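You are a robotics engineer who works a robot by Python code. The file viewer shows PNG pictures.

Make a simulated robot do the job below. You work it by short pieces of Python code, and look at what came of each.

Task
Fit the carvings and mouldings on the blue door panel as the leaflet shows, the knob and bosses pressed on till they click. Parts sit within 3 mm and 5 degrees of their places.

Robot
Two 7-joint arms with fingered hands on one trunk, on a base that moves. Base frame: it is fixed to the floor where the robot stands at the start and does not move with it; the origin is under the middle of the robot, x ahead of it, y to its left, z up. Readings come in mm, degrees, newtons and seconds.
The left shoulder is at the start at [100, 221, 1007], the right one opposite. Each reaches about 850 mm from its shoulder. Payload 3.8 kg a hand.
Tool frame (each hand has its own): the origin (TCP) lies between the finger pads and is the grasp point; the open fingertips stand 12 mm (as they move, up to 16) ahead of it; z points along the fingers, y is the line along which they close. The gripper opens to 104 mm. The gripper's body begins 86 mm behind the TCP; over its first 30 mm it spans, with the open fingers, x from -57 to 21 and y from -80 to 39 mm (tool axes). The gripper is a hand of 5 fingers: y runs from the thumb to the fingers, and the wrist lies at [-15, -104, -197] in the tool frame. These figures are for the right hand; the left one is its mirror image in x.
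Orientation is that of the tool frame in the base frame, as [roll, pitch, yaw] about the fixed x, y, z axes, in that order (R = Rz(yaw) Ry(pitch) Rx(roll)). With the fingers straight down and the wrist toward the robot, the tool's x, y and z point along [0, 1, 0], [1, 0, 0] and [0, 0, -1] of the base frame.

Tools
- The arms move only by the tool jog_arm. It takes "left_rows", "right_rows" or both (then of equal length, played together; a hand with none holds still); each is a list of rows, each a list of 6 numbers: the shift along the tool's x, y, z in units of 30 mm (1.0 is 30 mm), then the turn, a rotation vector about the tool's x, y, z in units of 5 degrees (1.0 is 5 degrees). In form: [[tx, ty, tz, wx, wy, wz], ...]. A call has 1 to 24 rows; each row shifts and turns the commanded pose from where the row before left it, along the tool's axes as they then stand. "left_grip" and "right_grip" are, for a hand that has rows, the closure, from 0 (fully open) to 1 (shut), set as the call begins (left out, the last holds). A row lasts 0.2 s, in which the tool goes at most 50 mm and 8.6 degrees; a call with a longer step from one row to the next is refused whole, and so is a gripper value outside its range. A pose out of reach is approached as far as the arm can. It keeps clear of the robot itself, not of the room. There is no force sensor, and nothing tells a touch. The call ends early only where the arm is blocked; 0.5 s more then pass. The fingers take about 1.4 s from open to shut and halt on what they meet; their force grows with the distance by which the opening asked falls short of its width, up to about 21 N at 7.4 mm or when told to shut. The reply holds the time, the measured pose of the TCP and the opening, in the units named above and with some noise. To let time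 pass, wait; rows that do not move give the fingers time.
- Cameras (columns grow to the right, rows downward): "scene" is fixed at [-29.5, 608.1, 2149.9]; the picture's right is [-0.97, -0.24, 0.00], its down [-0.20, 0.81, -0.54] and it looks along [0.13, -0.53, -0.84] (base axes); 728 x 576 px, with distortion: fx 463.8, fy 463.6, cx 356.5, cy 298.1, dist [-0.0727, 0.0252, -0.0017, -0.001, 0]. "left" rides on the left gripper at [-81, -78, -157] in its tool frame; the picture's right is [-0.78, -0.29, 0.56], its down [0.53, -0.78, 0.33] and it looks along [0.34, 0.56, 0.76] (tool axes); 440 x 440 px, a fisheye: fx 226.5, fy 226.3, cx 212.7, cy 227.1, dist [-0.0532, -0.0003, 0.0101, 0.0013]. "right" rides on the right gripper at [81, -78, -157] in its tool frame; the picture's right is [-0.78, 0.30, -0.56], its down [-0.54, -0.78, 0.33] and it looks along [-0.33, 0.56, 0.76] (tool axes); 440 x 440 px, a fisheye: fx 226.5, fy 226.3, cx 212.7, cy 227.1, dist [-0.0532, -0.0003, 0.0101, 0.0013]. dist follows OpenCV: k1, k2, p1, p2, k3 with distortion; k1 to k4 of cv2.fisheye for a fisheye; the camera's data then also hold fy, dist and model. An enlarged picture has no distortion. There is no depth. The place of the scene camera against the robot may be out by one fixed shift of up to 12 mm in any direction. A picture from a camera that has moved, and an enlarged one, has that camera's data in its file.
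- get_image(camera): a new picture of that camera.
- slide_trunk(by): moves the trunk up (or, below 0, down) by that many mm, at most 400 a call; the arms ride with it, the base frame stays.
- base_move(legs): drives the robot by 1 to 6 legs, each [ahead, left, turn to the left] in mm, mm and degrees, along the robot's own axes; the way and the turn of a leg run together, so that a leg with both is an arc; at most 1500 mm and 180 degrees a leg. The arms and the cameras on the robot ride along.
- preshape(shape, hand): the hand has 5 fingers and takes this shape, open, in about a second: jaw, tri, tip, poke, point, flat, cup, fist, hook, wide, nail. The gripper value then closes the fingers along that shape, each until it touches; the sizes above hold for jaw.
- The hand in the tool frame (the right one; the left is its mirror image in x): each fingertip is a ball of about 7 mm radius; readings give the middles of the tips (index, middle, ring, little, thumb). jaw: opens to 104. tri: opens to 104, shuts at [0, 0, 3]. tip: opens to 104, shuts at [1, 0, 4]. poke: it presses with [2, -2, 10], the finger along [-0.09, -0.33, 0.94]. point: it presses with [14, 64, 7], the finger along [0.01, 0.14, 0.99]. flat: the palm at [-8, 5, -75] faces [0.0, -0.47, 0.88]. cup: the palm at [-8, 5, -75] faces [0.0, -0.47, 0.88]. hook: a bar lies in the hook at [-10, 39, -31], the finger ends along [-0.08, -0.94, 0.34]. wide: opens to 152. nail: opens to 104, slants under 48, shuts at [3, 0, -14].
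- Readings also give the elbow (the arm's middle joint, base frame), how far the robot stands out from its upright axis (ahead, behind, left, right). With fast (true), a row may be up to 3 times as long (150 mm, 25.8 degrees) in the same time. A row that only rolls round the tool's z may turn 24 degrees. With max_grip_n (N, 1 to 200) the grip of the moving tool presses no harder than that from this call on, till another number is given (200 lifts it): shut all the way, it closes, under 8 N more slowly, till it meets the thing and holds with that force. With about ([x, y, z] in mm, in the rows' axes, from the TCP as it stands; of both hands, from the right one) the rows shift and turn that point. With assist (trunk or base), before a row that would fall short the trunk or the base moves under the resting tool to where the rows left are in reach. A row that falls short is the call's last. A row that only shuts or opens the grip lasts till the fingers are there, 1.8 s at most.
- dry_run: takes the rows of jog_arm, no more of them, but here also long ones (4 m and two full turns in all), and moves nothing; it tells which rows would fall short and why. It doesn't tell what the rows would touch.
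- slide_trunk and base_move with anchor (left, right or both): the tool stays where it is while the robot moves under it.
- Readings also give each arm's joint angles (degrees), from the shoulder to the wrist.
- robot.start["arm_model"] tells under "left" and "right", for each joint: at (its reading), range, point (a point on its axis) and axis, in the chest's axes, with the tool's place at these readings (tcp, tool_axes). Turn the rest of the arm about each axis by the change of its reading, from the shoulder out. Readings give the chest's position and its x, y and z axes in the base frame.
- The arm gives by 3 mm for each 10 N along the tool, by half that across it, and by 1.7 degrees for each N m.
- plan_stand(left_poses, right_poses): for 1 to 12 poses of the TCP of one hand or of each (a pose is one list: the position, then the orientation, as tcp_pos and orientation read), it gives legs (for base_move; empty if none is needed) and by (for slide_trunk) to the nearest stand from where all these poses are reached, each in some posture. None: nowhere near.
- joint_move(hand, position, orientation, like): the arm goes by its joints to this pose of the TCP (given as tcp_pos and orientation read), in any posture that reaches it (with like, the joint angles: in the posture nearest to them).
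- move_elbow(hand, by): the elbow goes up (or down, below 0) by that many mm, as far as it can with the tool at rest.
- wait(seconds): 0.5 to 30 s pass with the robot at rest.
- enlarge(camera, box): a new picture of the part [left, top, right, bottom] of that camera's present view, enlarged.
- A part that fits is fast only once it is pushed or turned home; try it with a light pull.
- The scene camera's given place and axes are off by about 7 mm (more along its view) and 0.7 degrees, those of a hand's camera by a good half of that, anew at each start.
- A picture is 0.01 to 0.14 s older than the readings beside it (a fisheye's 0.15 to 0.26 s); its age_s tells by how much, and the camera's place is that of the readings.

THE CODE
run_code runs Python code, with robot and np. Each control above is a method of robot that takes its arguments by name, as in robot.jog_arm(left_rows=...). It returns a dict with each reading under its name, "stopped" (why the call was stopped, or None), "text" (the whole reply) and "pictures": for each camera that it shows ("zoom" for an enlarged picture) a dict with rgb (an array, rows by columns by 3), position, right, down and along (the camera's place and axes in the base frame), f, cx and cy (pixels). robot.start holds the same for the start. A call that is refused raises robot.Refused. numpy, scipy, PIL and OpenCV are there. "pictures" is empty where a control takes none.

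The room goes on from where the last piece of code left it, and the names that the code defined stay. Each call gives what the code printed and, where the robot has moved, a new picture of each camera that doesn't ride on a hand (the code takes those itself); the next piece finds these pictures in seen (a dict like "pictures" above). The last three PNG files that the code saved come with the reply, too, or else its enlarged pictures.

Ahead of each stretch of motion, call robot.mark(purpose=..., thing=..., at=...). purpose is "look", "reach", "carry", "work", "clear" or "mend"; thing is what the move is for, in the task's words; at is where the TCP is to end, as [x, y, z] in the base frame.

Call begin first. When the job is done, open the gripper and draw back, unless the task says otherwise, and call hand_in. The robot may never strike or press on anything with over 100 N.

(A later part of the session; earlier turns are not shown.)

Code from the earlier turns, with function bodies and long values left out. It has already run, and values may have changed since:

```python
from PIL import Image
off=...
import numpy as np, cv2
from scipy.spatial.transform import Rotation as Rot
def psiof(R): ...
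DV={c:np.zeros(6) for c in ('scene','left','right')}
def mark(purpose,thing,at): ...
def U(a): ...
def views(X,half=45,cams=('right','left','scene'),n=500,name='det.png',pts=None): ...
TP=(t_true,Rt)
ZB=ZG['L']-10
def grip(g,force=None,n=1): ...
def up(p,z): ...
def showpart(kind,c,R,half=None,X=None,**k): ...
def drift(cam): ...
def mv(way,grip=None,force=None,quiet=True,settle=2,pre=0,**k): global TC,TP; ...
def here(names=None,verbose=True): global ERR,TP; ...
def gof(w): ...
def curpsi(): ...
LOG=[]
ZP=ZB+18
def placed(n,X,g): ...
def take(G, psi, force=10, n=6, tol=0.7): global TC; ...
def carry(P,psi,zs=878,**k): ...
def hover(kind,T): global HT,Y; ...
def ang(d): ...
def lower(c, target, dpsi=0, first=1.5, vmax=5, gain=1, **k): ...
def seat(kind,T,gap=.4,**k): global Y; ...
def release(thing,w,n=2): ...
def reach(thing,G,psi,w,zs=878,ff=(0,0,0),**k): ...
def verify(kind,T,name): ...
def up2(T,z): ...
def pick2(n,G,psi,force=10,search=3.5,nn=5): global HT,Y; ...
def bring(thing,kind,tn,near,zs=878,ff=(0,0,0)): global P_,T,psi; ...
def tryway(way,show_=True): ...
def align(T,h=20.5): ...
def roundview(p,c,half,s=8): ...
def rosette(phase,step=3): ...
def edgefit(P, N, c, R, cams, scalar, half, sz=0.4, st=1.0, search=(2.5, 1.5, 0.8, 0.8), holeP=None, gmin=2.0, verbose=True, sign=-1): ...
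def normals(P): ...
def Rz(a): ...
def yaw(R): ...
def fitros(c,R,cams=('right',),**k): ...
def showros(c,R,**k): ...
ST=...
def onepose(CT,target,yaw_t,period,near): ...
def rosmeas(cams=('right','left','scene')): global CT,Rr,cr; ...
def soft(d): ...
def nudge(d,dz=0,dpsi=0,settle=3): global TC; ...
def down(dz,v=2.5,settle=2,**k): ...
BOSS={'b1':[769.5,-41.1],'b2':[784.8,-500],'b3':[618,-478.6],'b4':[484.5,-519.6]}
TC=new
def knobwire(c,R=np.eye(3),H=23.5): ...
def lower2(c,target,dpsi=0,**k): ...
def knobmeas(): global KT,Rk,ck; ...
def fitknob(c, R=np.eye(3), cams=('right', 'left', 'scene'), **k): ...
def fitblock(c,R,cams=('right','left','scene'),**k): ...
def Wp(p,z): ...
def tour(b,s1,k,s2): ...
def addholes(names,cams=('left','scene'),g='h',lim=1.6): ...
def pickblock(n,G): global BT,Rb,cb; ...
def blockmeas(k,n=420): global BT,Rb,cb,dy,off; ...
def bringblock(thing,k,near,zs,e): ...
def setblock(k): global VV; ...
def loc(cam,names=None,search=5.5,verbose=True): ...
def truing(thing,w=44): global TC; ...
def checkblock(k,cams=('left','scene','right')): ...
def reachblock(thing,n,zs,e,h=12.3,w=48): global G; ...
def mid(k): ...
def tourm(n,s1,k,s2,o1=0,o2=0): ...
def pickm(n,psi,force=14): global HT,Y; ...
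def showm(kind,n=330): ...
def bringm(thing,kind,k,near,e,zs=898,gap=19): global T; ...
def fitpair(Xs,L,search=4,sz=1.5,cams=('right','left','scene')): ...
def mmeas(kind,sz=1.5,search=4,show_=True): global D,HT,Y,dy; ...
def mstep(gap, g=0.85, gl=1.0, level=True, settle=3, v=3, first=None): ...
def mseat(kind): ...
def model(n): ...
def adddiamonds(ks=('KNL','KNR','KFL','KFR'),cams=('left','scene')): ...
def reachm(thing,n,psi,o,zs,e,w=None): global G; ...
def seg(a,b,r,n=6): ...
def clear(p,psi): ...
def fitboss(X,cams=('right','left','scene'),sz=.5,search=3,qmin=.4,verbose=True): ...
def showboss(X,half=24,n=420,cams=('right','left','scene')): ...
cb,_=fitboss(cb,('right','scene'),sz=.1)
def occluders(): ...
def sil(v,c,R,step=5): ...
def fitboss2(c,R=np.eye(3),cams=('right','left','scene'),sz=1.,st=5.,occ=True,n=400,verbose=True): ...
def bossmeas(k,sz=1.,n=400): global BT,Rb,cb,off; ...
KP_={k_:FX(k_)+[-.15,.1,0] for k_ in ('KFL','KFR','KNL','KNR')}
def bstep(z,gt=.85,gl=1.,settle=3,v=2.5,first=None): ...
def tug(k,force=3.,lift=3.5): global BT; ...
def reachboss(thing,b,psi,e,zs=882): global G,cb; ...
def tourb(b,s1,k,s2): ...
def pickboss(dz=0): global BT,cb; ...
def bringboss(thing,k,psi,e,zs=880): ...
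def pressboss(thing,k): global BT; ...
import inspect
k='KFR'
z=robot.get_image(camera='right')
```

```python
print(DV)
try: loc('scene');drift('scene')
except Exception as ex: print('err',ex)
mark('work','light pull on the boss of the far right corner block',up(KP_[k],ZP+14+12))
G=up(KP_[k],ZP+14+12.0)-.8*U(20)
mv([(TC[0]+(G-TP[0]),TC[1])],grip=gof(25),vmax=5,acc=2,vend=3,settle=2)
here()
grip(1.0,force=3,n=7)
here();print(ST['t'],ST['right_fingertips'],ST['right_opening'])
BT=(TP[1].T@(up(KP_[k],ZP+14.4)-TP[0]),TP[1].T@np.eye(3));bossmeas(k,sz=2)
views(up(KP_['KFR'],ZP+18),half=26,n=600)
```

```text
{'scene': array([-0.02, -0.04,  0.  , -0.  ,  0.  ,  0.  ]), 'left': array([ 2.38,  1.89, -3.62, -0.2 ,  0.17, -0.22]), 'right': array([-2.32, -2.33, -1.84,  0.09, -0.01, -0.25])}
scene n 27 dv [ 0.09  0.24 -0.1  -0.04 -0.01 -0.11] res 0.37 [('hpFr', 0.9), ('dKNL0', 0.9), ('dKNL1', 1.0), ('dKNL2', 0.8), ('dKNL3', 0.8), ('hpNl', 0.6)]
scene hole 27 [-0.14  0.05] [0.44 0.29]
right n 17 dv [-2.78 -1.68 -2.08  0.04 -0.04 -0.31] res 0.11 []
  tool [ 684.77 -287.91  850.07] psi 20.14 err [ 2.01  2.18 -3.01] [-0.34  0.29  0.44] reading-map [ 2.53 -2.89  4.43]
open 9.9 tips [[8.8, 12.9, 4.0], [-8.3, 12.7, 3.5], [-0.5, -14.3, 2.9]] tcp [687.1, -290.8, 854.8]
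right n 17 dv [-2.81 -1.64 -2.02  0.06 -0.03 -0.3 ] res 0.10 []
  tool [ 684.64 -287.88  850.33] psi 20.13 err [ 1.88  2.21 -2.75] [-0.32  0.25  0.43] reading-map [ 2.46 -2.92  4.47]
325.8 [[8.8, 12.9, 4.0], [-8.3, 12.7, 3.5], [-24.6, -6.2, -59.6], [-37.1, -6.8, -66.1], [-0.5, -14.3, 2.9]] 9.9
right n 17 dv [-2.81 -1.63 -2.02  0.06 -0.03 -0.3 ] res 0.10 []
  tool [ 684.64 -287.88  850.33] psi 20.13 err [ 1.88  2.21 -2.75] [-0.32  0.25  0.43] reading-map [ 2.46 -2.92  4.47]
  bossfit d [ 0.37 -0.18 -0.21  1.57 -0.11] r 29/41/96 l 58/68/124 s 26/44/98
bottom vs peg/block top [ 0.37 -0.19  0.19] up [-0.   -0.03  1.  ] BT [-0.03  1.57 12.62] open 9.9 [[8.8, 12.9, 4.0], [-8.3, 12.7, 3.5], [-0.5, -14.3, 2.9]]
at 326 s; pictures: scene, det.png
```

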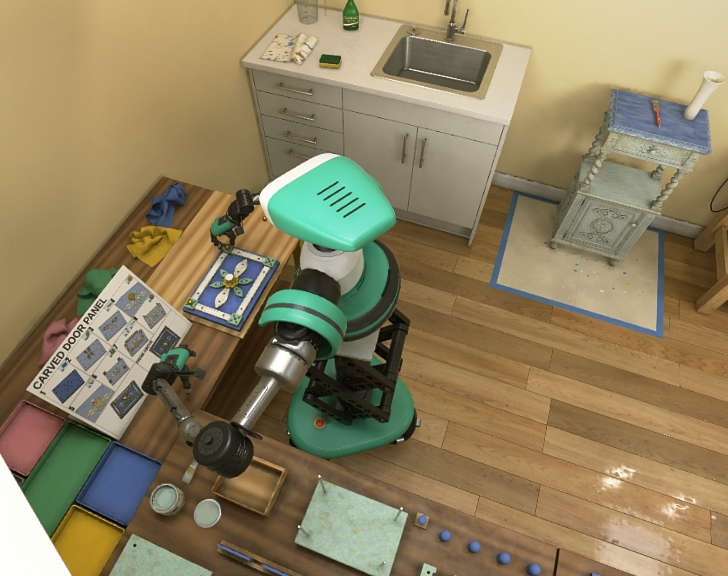

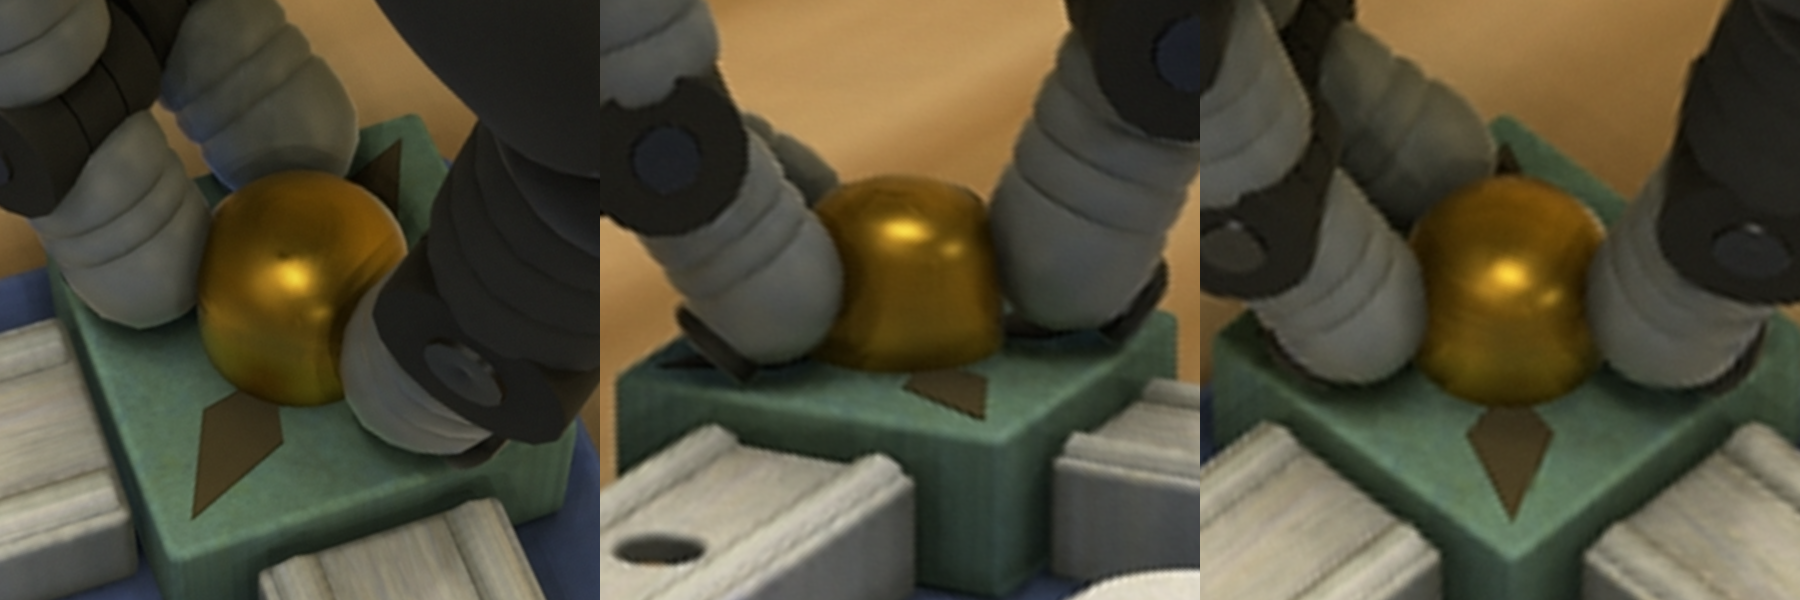

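```python
print(ST['t'],TP[0],TC[0])
z0=TP[0][2]
tug(k,lift=2.2)
print('tool rose',TP[0][2]-z0)
views(up(KP_['KFR'],ZP+18),half=26,n=600)
```

```text
325.8 [ 684.64 -287.88  850.33] [ 682.76 -290.09  853.08]
right n 17 dv [-2.42 -2.33 -1.78  0.07 -0.1  -0.33] res 0.10 []
  tool [ 684.46 -287.93  850.74] psi 20.13 err [ 1.71  2.16 -4.54] [-0.36  0.3   0.43] reading-map [ 2.54 -3.37  4.26]
  bossfit d [ 0.57  0.04  2.33  2.02 -0.71] r 30/41/96 l 59/66/124 s 23/50/98
bottom vs peg/block top [ 0.31 -0.1   0.53] up [-0.01 -0.03  1.  ] BT [ 0.08  1.74 12.69] open 9.6 [[8.8, 12.9, 4.0], [-8.3, 12.7, 3.5], [-0.5, -14.3, 2.9]]
tool rose 0.4134692301975065
at 327 s; pictures: scene, det.png
```

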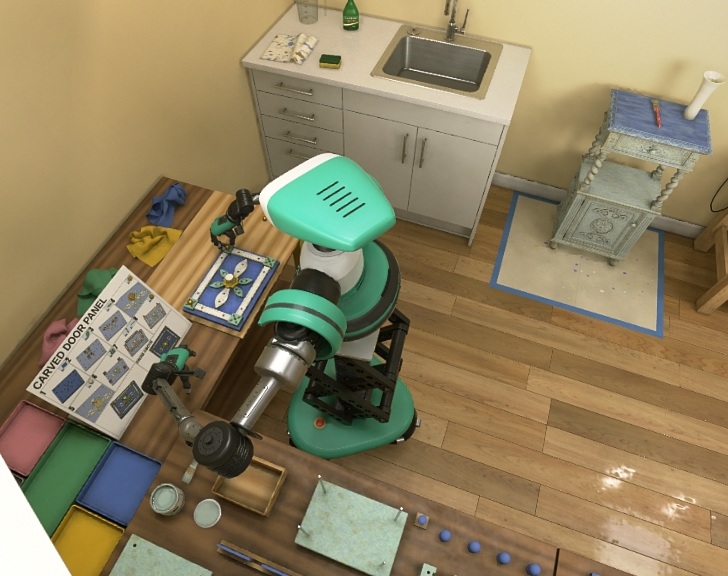

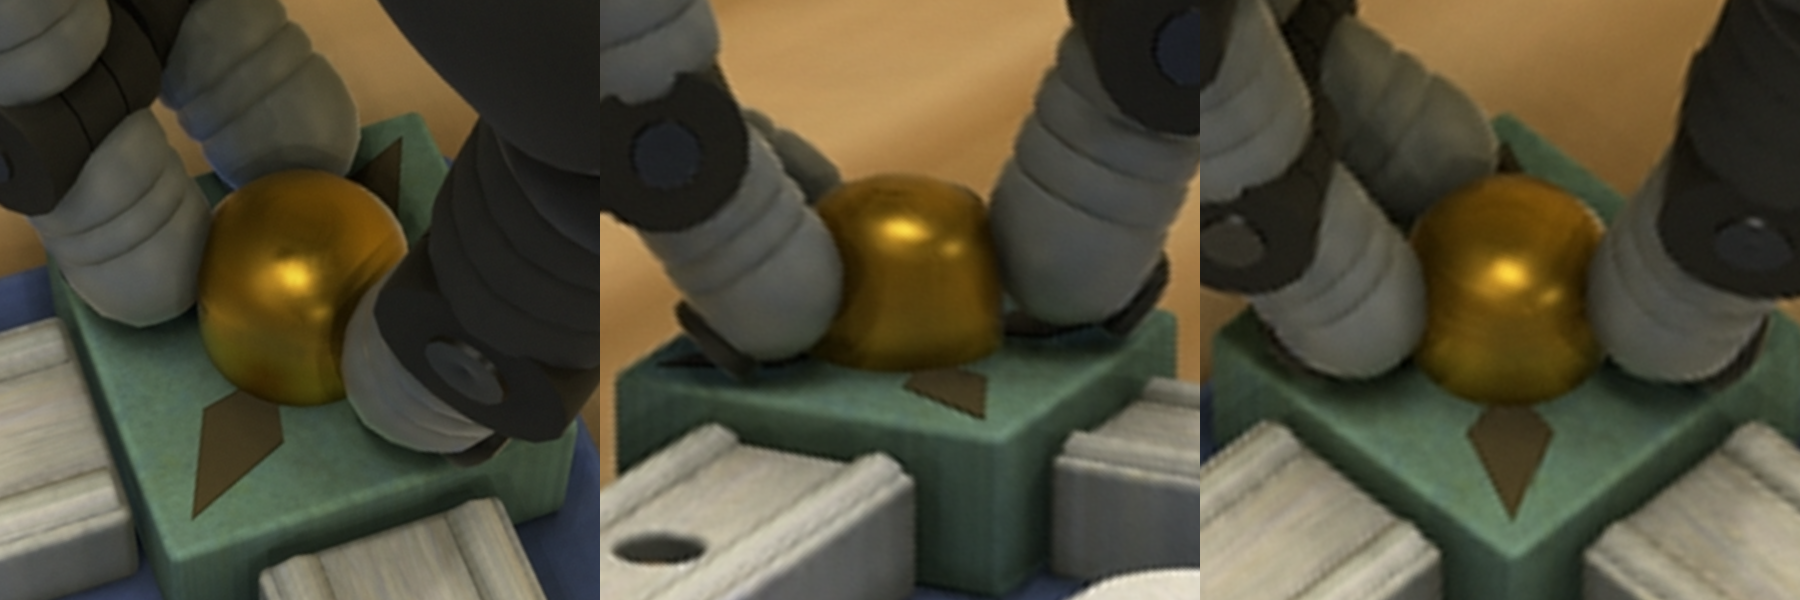

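```python
print(BOSS)
for b in ('b3','b4'):
    for cams in (('right','scene','left'),('right',),('scene',),('left',)):
        try:
            c_,_=fitboss2(np.r_[BOSS[b]+np.array([-1.5,2.7]),ZB],cams=cams,sz=.05,st=.05,occ=False)
            c_,_=fitboss2(c_,cams=cams,sz=.05,st=.05,occ=False,verbose=False)
            print(b,cams,c_)
        except Exception as ex: print(b,cams,'err',ex)
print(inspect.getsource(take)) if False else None
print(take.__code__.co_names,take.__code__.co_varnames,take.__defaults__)
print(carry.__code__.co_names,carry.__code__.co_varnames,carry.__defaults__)
views(np.r_[BOSS['b3']+np.array([-1.5,2.7]),ZB+7],half=30,n=500)
```

```text
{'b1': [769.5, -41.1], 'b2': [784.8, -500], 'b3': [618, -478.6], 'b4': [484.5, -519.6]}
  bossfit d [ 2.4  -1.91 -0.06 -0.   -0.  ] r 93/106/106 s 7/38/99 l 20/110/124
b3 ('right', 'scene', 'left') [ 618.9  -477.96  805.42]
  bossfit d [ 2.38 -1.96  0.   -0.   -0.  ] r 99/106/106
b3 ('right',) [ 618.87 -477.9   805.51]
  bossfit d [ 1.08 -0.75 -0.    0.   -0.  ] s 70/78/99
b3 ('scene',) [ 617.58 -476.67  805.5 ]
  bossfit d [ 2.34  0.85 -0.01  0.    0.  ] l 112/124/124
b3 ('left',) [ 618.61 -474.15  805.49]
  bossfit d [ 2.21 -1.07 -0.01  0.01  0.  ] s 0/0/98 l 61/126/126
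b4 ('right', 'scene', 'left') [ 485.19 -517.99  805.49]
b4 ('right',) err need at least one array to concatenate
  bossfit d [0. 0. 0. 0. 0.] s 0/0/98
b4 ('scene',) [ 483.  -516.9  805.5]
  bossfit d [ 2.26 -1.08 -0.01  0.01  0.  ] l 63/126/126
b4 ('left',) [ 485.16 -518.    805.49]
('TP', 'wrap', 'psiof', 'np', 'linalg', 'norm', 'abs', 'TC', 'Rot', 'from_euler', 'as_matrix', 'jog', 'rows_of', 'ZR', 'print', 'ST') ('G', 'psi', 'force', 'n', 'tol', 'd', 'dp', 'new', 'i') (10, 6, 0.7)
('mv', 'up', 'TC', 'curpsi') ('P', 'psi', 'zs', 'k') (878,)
at 327 s; pictures: det.png
```

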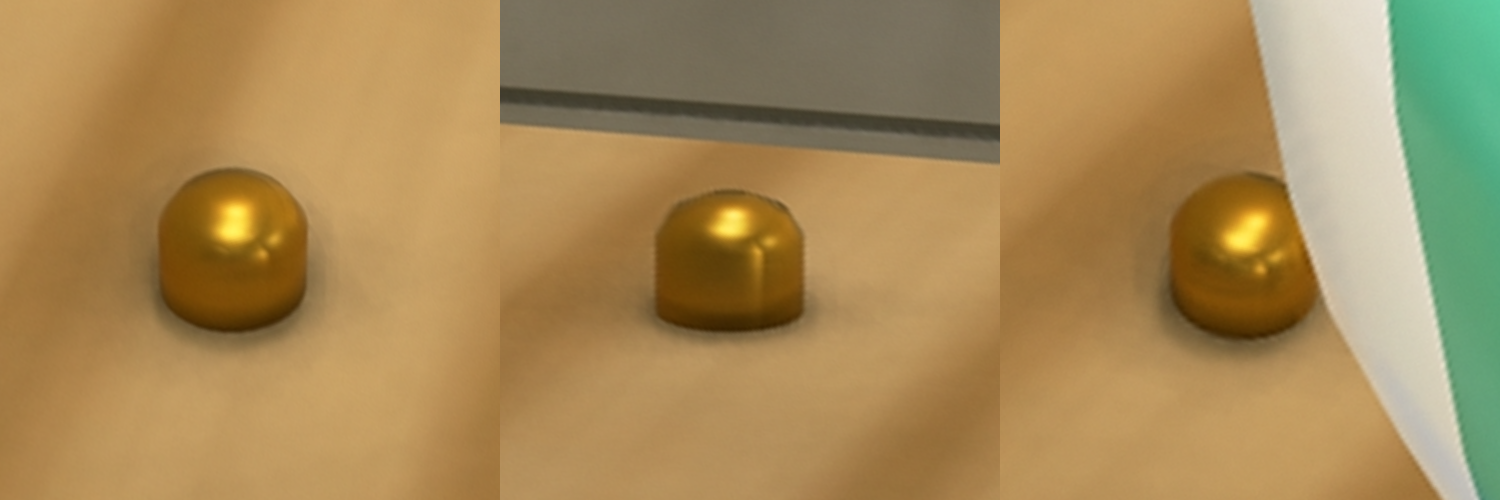

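```python
BOSS['b3']=[618.6,-477.0];BOSS['b4']=[485.2,-517.5]
def reachboss(thing,b,psi,e,zs=882,dz=12.6):
    global G,cb
    G=np.r_[BOSS[b],ZB+dz]-.8*U(psi);mark('reach',thing,G)
    mv([(up(TC[0],zs),curpsi()),(up(G-e,zs-6),psi),(G-e+[0,0,.5],psi)],vend=5,settle=3,quiet=False,blend=18)
    here();cb,_=fitboss2(np.r_[BOSS[b],ZB],cams=('right',),sz=.05,st=.05);cb,_=fitboss2(cb,cams=('right',),sz=.05,st=.05)
    G=up(cb,ZB+dz)-.8*U(psi);print('to go',G-TP[0])
release('boss on the far right corner block',29)
reachboss('boss for the near left corner block','b3',20,np.array([2.3,2.0,-3.4]),zs=876)
views(up(cb,ZB+8),half=32,n=600)
```

```text
open 27.4 tips [[8.7, 22.4, 3.8], [-7.9, 21.8, 4.3], [0.1, -23.3, 3.1]] tcp [687.0, -291.3, 855.5]
t 331.0 right [ 618.5 -478.9  824.3] rpy [-179.7, 0.2, 110.4] psi 20.4 open 27.4 q [-10  84 -16 102  84 -26 -11] elb [ 240 -578 1175] 
   tips [[8.7, 22.4, 3.8], [-7.9, 21.8, 4.3], [-24.2, -6.6, -56.3], [-36.0, -8.2, -62.2], [0.1, -23.3, 3.1]]
right n 4 dv [-2.7  -1.18 -1.5   0.15 -0.03 -0.06] res 0.08 []
  tool [ 616.8  -477.57  818.24] psi 20.56 err [ 1.25  1.71 -3.76] [-0.15  0.06  0.56] reading-map [ 1.7  -1.33  6.06]
  bossfit d [-0.64  0.13 -0.01 -0.   -0.  ] r 86/94/94
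  bossfit d [ 0.02 -0.02 -0.   -0.   -0.  ] r 81/94/94
to go [ 0.42  0.41 -0.14]
at 331 s; pictures: scene, det.png
```

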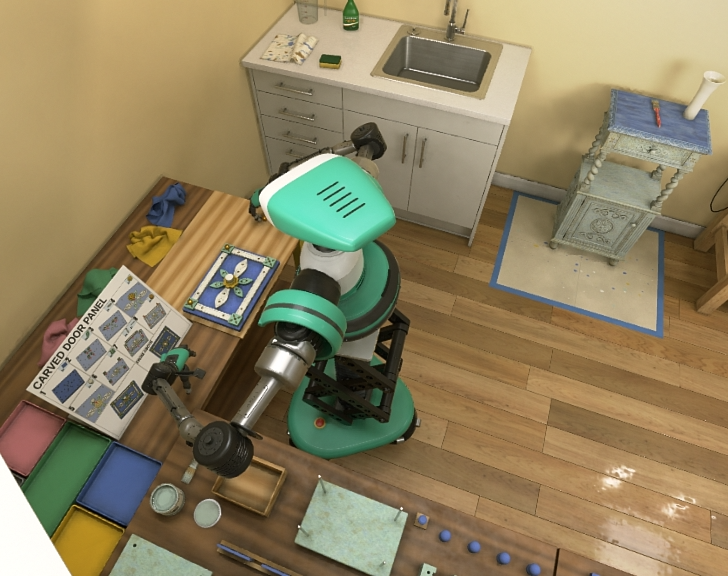

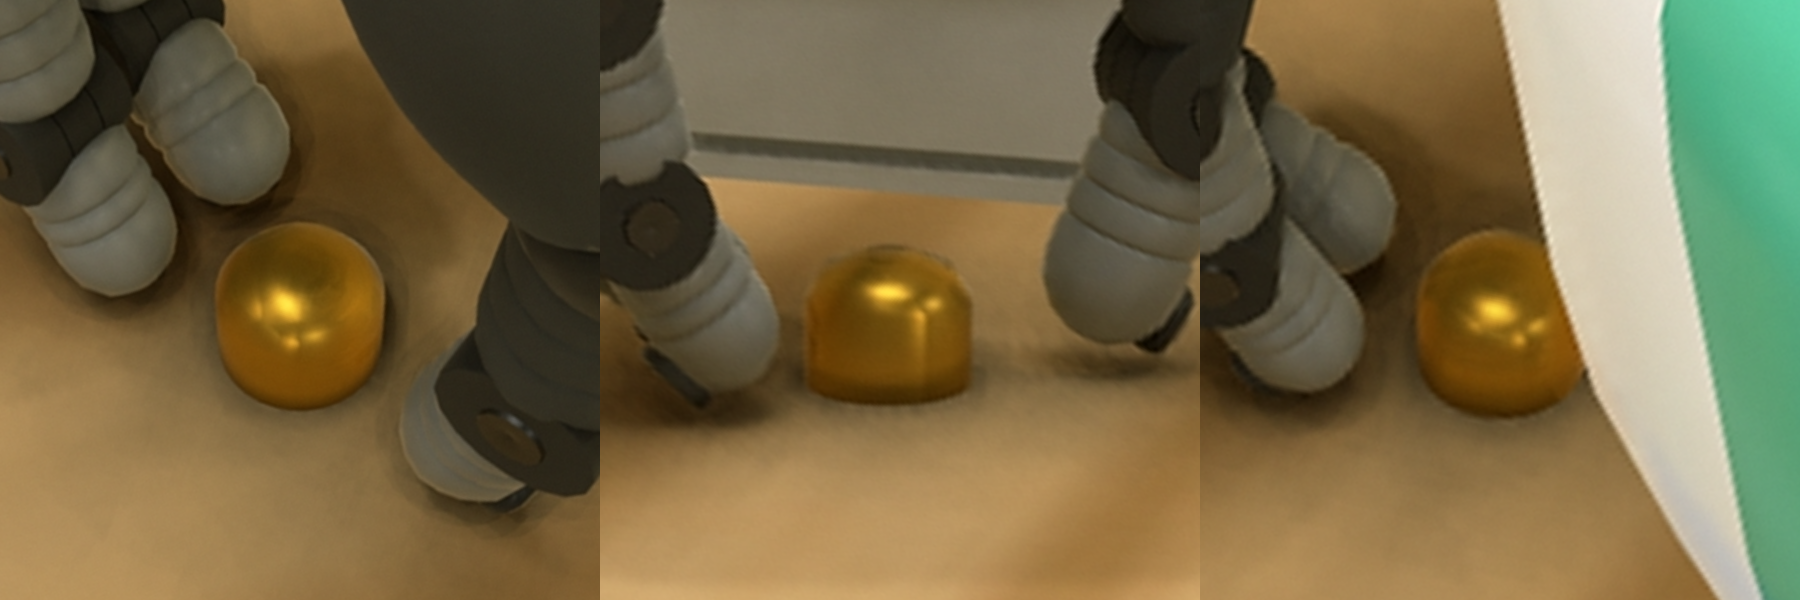

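```python
take(G+[0,0,-.6],psiof(TP[1]),6.5,7);here()
cb,R_=fitboss2(up(cb,ZB),cams=('right',),sz=.05,st=.05);BT=(TP[1].T@(cb-TP[0]),TP[1].T@R_);print('BT',BT[0])
views(up(cb,ZB+8),half=32,n=600)
```

```text
corr [ 0.    0.   -0.74] 0 open 9.1 tips [[9.0, 9.1, 3.9], [-8.9, 11.2, 4.3], [0.5, -12.3, 3.5]]
right n 4 dv [-2.56 -1.31 -1.67  0.16 -0.02 -0.06] res 0.08 []
  tool [ 617.06 -477.31  818.  ] psi 20.56 err [ 1.52  1.97 -3.27] [-0.14  0.05  0.56] reading-map [ 1.54 -1.39  5.8 ]
  bossfit d [ 0.26 -0.61  0.    0.    0.  ] r 28/31/94
BT [-0.57  1.05 12.49]
at 334 s; pictures: scene, det.png
```

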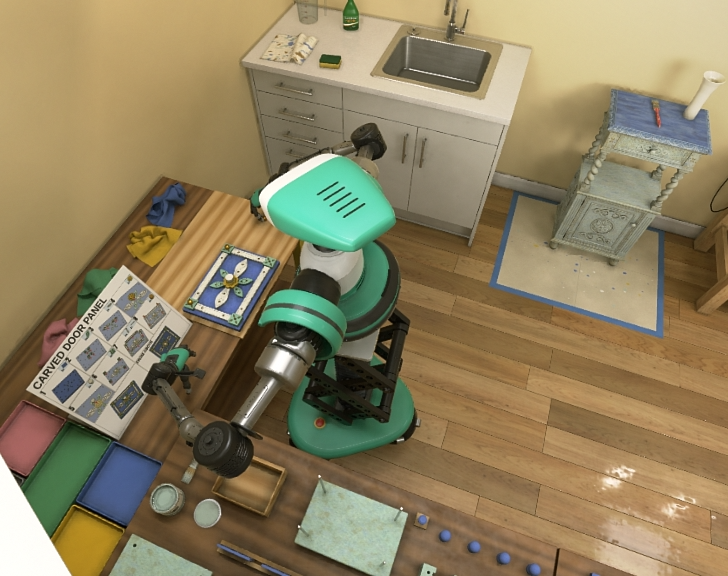

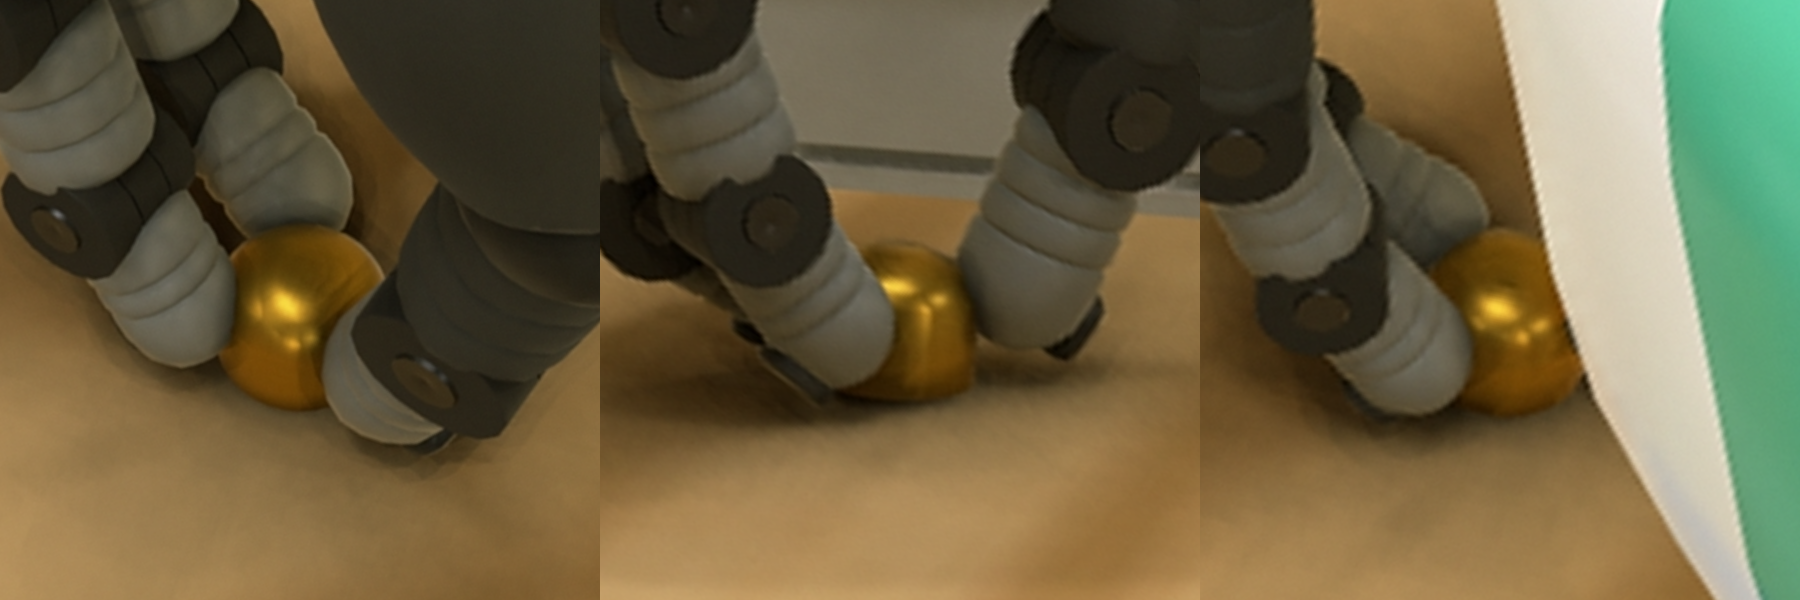

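```python
print(LOG[-1])
for L in LOG:
    try:
        arrs=[np.asarray(a,dtype=float) for a in L if np.ndim(a)<=1 and not isinstance(a,(str,dict))]
        p=[a for a in arrs if a.shape==(3,) and a[2]>700][0]
        if np.linalg.norm(p[:2]-KP_['KNL'][:2])<90 or np.linalg.norm(p[:2]-KP_['KNR'][:2])<70: print([np.round(a,1).tolist() for a in arrs])
    except Exception as ex: pass
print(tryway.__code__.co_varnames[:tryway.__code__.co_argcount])
print(clear(up(KP_['KNL'],ZP+26),12))
```

```text
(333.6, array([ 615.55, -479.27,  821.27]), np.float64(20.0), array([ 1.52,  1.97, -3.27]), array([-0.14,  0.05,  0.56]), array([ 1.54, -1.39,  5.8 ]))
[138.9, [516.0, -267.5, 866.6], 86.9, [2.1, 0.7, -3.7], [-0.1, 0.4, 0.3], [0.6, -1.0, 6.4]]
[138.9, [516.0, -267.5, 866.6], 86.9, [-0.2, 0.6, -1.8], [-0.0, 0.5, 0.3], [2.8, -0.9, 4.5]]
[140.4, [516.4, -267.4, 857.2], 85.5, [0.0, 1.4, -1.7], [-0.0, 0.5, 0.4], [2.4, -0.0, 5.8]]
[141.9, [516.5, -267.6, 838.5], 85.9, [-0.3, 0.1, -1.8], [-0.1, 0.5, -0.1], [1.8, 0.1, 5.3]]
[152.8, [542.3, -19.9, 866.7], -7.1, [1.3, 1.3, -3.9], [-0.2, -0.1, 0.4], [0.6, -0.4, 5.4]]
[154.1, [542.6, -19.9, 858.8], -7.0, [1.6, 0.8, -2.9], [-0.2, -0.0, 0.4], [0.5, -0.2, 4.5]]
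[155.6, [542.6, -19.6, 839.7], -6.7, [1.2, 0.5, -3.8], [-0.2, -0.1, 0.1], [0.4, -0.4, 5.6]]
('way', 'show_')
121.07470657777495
at 334 s; pictures: none, as the robot has not moved
```

```python
k='KNL'
bringboss('boss for the near left corner block',k,12,np.array([0.5,2.8,-3.6]),zs=894)
views(up(KP_[k],ZP+26),half=32,n=600)
```

```text
t 337.9 right [543.7 -25.  867.5] rpy [-179.9, 0.2, 101.9] psi 11.9 open 8.4 q [ 24  18 -61 122  -3 -93  52] elb [ 334 -349  956] 
   tips [[8.6, 8.9, 3.8], [-8.9, 10.4, 4.2], [-24.8, -5.0, -65.0], [-37.4, -4.5, -70.7], [-0.3, -11.7, 3.2]]
right n 7 dv [-2.69 -2.1  -0.86  0.08 -0.06 -0.39] res 0.09 [('dKNL1', 1.0)]
  tool [542.36 -21.24 860.82] psi 12.22 err [ 0.77  1.15 -5.58] [-0.33  0.04  0.52] reading-map [ 1.34 -3.76  6.68]
  bossfit d [-0.22 -0.18  0.12 -1.46 -8.51] r 24/30/88 l 41/44/108 s 12/30/88
bottom vs peg/block top [ 0.04 -1.9  10.94] up [-0.15  0.03  0.99] BT [-0.69  0.8  12.37] open 8.4 [[8.6, 8.9, 3.8], [-8.9, 10.4, 4.2], [-0.3, -11.7, 3.2]]
at 338 s; pictures: scene, det.png
```

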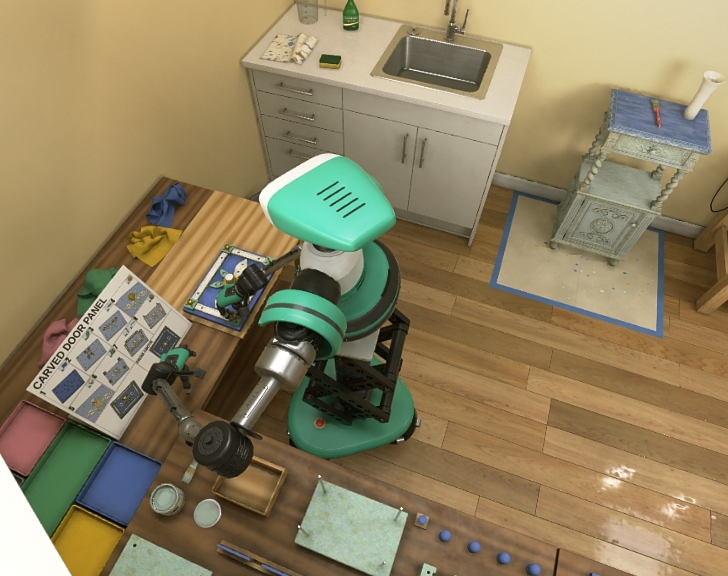

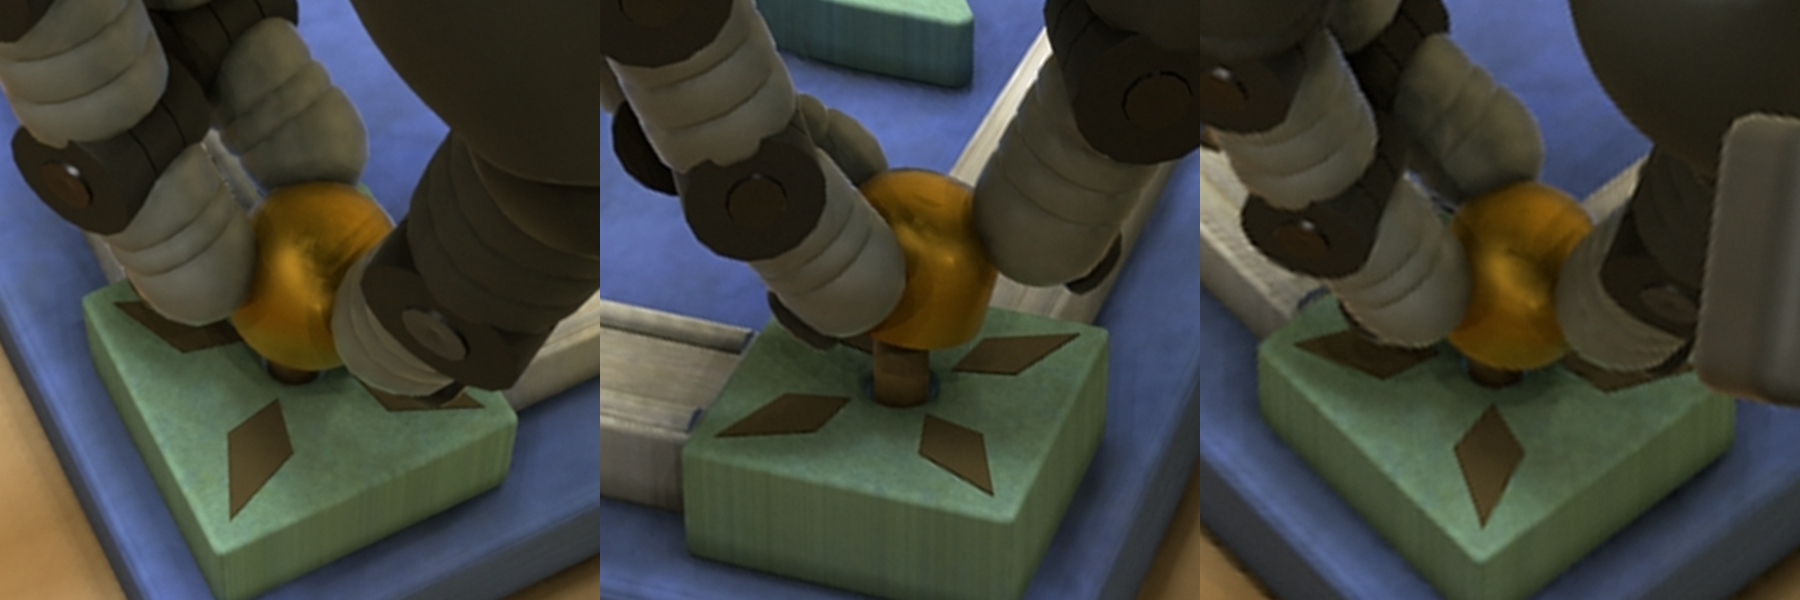

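```python
bossmeas(k)
bstep(11.0,gt=.85,gl=1.)
bossmeas(k);bossmeas(k)
views(up(KP_[k],ZP+26),half=28,n=600)
```

```text
right n 7 dv [-2.69 -2.11 -0.86  0.08 -0.06 -0.39] res 0.09 [('dKNL1', 1.0)]
  tool [542.36 -21.24 860.82] psi 12.22 err [ 0.77  1.15 -5.58] [-0.33  0.04  0.52] reading-map [ 1.34 -3.76  6.68]
  bossfit d [ 0.07  0.06  0.09  0.06 -1.05] r 25/32/88 l 43/45/108 s 11/29/88
bottom vs peg/block top [ 0.11 -1.84 11.03] up [-0.17  0.03  0.99] BT [-0.65  0.88 12.28] open 8.4 [[8.6, 8.9, 3.8], [-8.9, 10.4, 4.2], [-0.3, -11.7, 3.2]]
step [ 1.68  0.72 -0.01] tilt [ 1.36  8.11 -0.  ]
right n 6 dv [-3.96 -1.06 -1.4   0.1  -0.04 -0.32] res 0.07 []
  tool [542.38 -19.61 861.61] psi 12.32 err [-0.89  2.06 -4.78] [-0.05  0.2   0.42] reading-map [ 2.92 -2.49  6.39]
  bossfit d [ 0.89  0.36 -0.07  1.84 -3.05] r 30/32/86 l 45/47/112 s 25/34/90
bottom vs peg/block top [-0.75  0.49 11.73] up [-0.08 -0.03  1.  ] BT [-0.49  1.83 12.23] open 8.4 [[8.6, 8.9, 3.8], [-8.9, 10.4, 4.2], [-0.3, -11.7, 3.2]]
right n 6 dv [-3.96 -1.06 -1.4   0.1  -0.04 -0.32] res 0.07 []
  tool [542.38 -19.61 861.61] psi 12.32 err [-0.89  2.06 -4.78] [-0.05  0.2   0.42] reading-map [ 2.92 -2.49  6.39]
  bossfit d [ 0.04 -0.01 -0.09  0.42 -0.28] r 31/33/86 l 45/47/112 s 14/34/90
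bottom vs peg/block top [-0.71  0.47 11.64] up [-0.08 -0.04  1.  ] BT [-0.51  1.88 12.31] open 8.4 [[8.6, 8.9, 3.8], [-8.9, 10.4, 4.2], [-0.3, -11.7, 3.2]]
at 340 s; pictures: scene, det.png
```

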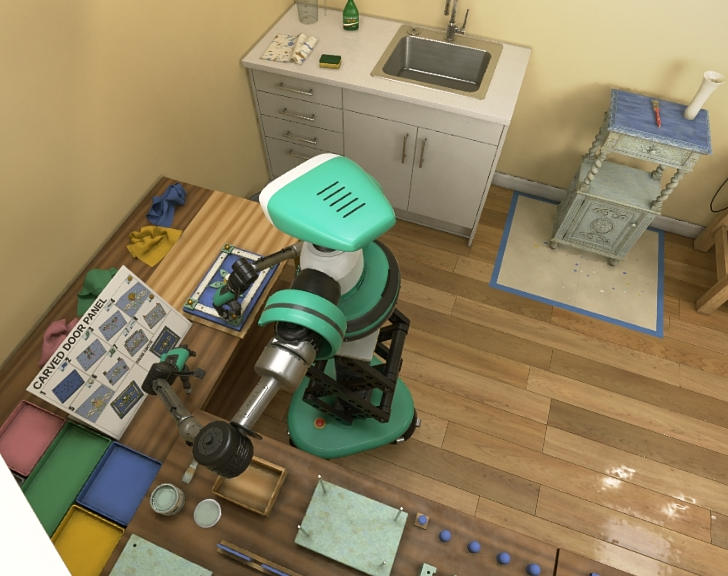

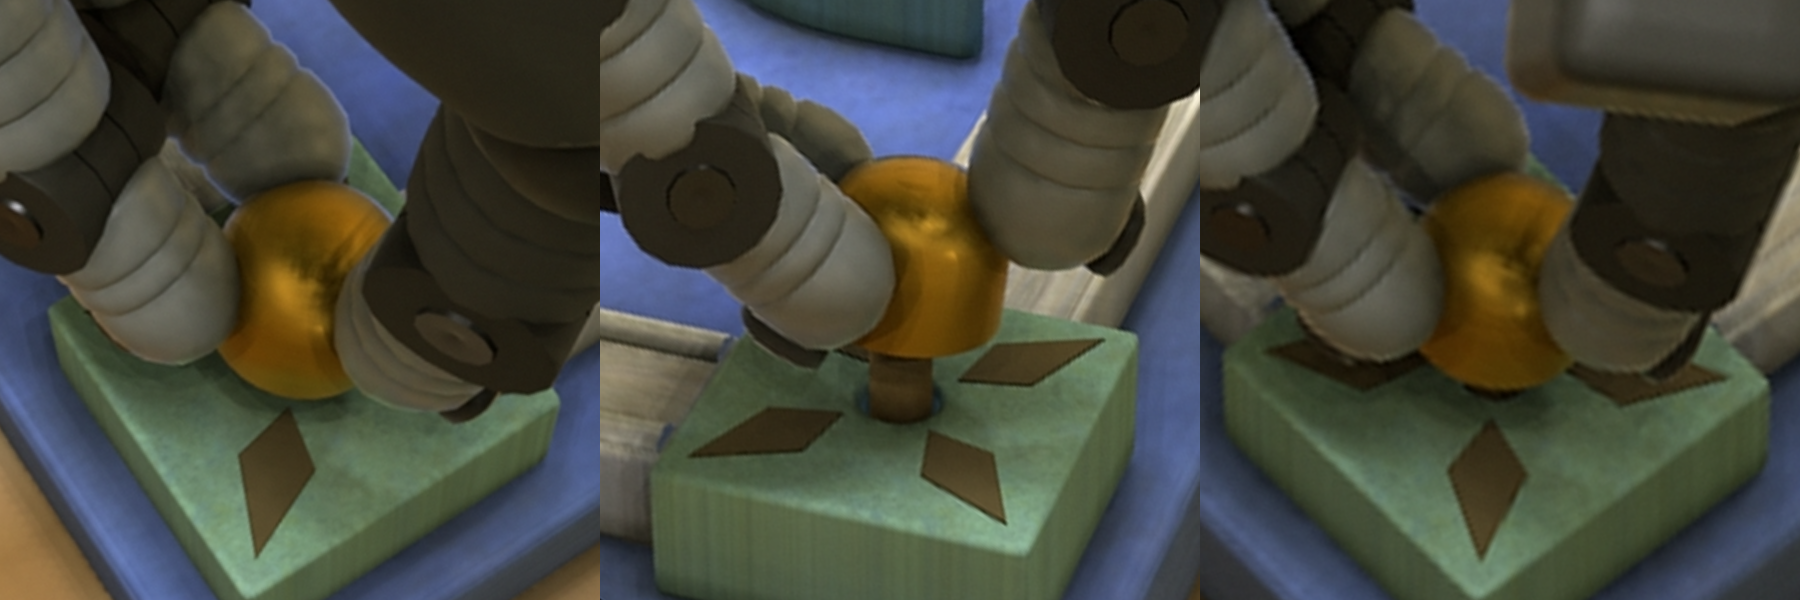

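```python
thing='boss for the near left corner block'
mark('work',thing,up(KP_[k],ZP+26.5))
cm=cb+9*Rb[:,2]   # the boss's axis at the height of the fingertips
P1=TC[0]+np.r_[soft(-off[:2])*.9,0]
Rf=Rot.from_rotvec(np.radians([-1.0,-7.0,0])).as_matrix()
o=TP[0]-cm
tgt=up(KP_[k],ZP+14+3.2+9)
P3=TC[0]+(tgt-cm)*np.array([.7,.7,1])+Rf@o-o
print(P1-TC[0],P3-TC[0])
mv([(P1-[0,0,.4],TC[1]),(P1-[0,0,5.2],TC[1]),(P3,Rf@TC[1])],vmax=2.5,wmax=2.5,acc=2,blend=.3,settle=2)
bossmeas(k);bossmeas(k)
views(up(KP_[k],ZP+22),half=28,n=600)
```

```text
[ 0.35 -0.23  0.  ] [ 0.58 -0.03 -8.37]
right n 6 dv [-3.39 -2.25 -2.41 -0.05 -0.04 -0.18] res 0.12 []
  tool [542.65 -19.28 853.72] psi 12.05 err [-1.2   2.42 -4.3 ] [-0.34  0.07  0.34] reading-map [ 2.05 -4.22  5.68]
  bossfit d [-0.48  0.13 -0.16  1.34 -0.47] r 29/33/88 l 44/45/109 s 27/32/88
bottom vs peg/block top [0.62 0.67 3.71] up [-0.21 -0.04  0.98] BT [-0.28  1.44 12.48] open 8.3 [[8.6, 8.9, 3.8], [-8.9, 10.4, 4.2], [-0.3, -11.7, 3.2]]
right n 6 dv [-3.39 -2.25 -2.41 -0.05 -0.04 -0.18] res 0.12 []
  tool [542.65 -19.28 853.73] psi 12.05 err [-1.2   2.42 -4.3 ] [-0.34  0.07  0.34] reading-map [ 2.05 -4.22  5.67]
  bossfit d [-0.01  0.02 -0.04  0.34  0.06] r 30/34/88 l 44/45/111 s 27/33/88
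bottom vs peg/block top [0.61 0.69 3.67] up [-0.21 -0.05  0.98] BT [-0.26  1.44 12.52] open 8.3 [[8.6, 8.9, 3.8], [-8.9, 10.4, 4.2], [-0.3, -11.7, 3.2]]
at 341 s; pictures: scene, det.png
```

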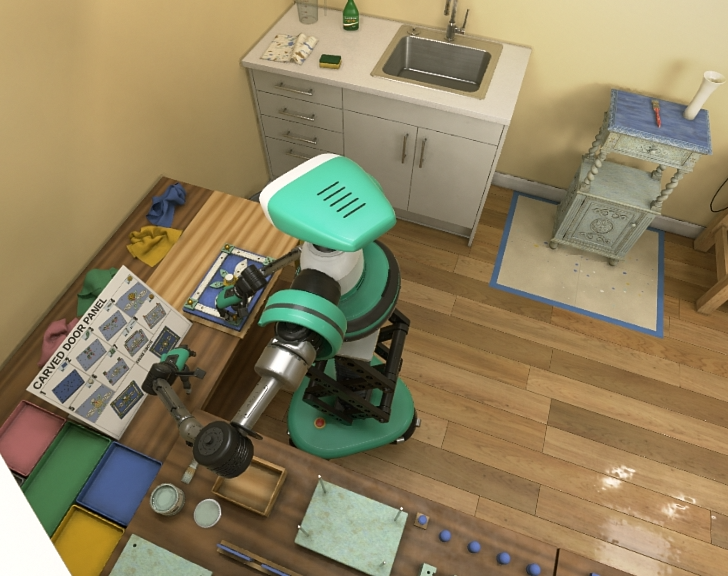

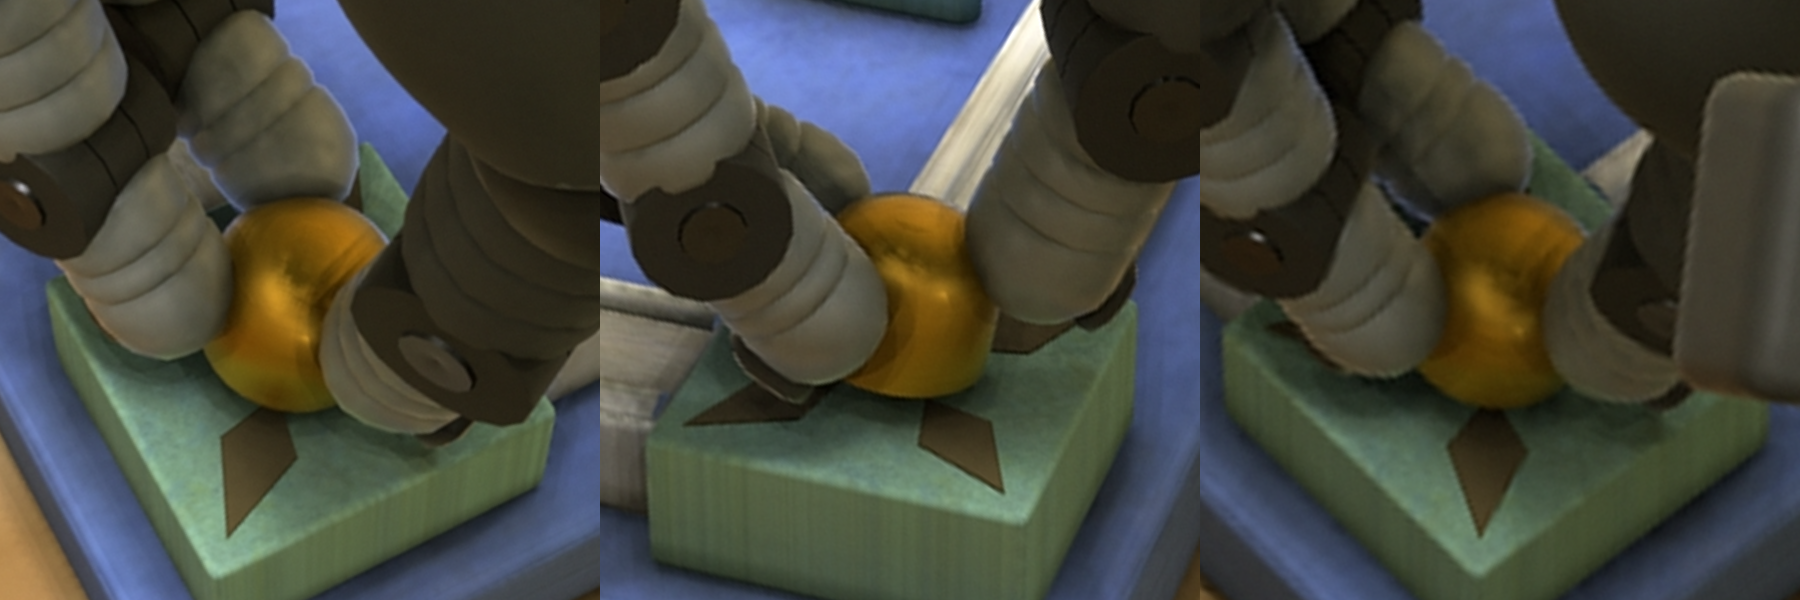

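```python
mv([(TC[0]+[0.3,-0.4,0],TC[1])],grip=gof(17),vmax=2,acc=2,settle=3)
print(ST['right_opening'],ST['right_fingertips'])
BT=(TP[1].T@(up(KP_[k],ZP+14+2)-TP[0]),TP[1].T@np.eye(3))
bossmeas(k,sz=2);bossmeas(k,sz=2)
views(up(KP_[k],ZP+22),half=28,n=600)
```

```text
15.1 [[8.8, 15.2, 4.1], [-9.6, 15.3, 4.1], [-25.3, -6.0, -61.4], [-37.9, -6.6, -67.2], [-0.9, -15.8, 3.5]]
right n 5 dv [-1.89 -1.87 -0.85 -0.02 -0.03 -0.19] res 0.14 []
  tool [543.37 -20.56 853.94] psi 11.98 err [-0.78  1.53 -4.09] [-0.25  0.06  0.27] reading-map [ 0.83 -2.24  5.26]
  bossfit d [ 1.1  -1.93  3.88 -4.68 -2.35] r 46/59/88 l 59/72/106 s 38/66/88
bottom vs peg/block top [ 0.29 -0.49  1.79] up [-0.04  0.09  1.  ] BT [ 0.03  0.47 14.64] open 15.1 [[8.8, 15.2, 4.1], [-9.6, 15.3, 4.1], [-0.9, -15.8, 3.5]]
right n 5 dv [-1.89 -1.87 -0.85 -0.02 -0.03 -0.19] res 0.14 []
  tool [543.38 -20.56 853.94] psi 11.98 err [-0.77  1.53 -4.08] [-0.25  0.06  0.27] reading-map [ 0.82 -2.24  5.26]
  bossfit d [ 0.04  0.07  0.19  0.1  -1.12] r 48/59/88 l 64/73/106 s 34/66/88
bottom vs peg/block top [ 0.34 -0.42  1.98] up [-0.06  0.08  0.99] BT [ 0.09  0.53 14.45] open 15.1 [[8.8, 15.2, 4.1], [-9.6, 15.3, 4.1], [-0.9, -15.8, 3.5]]
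at 343 s; pictures: scene, det.png
```

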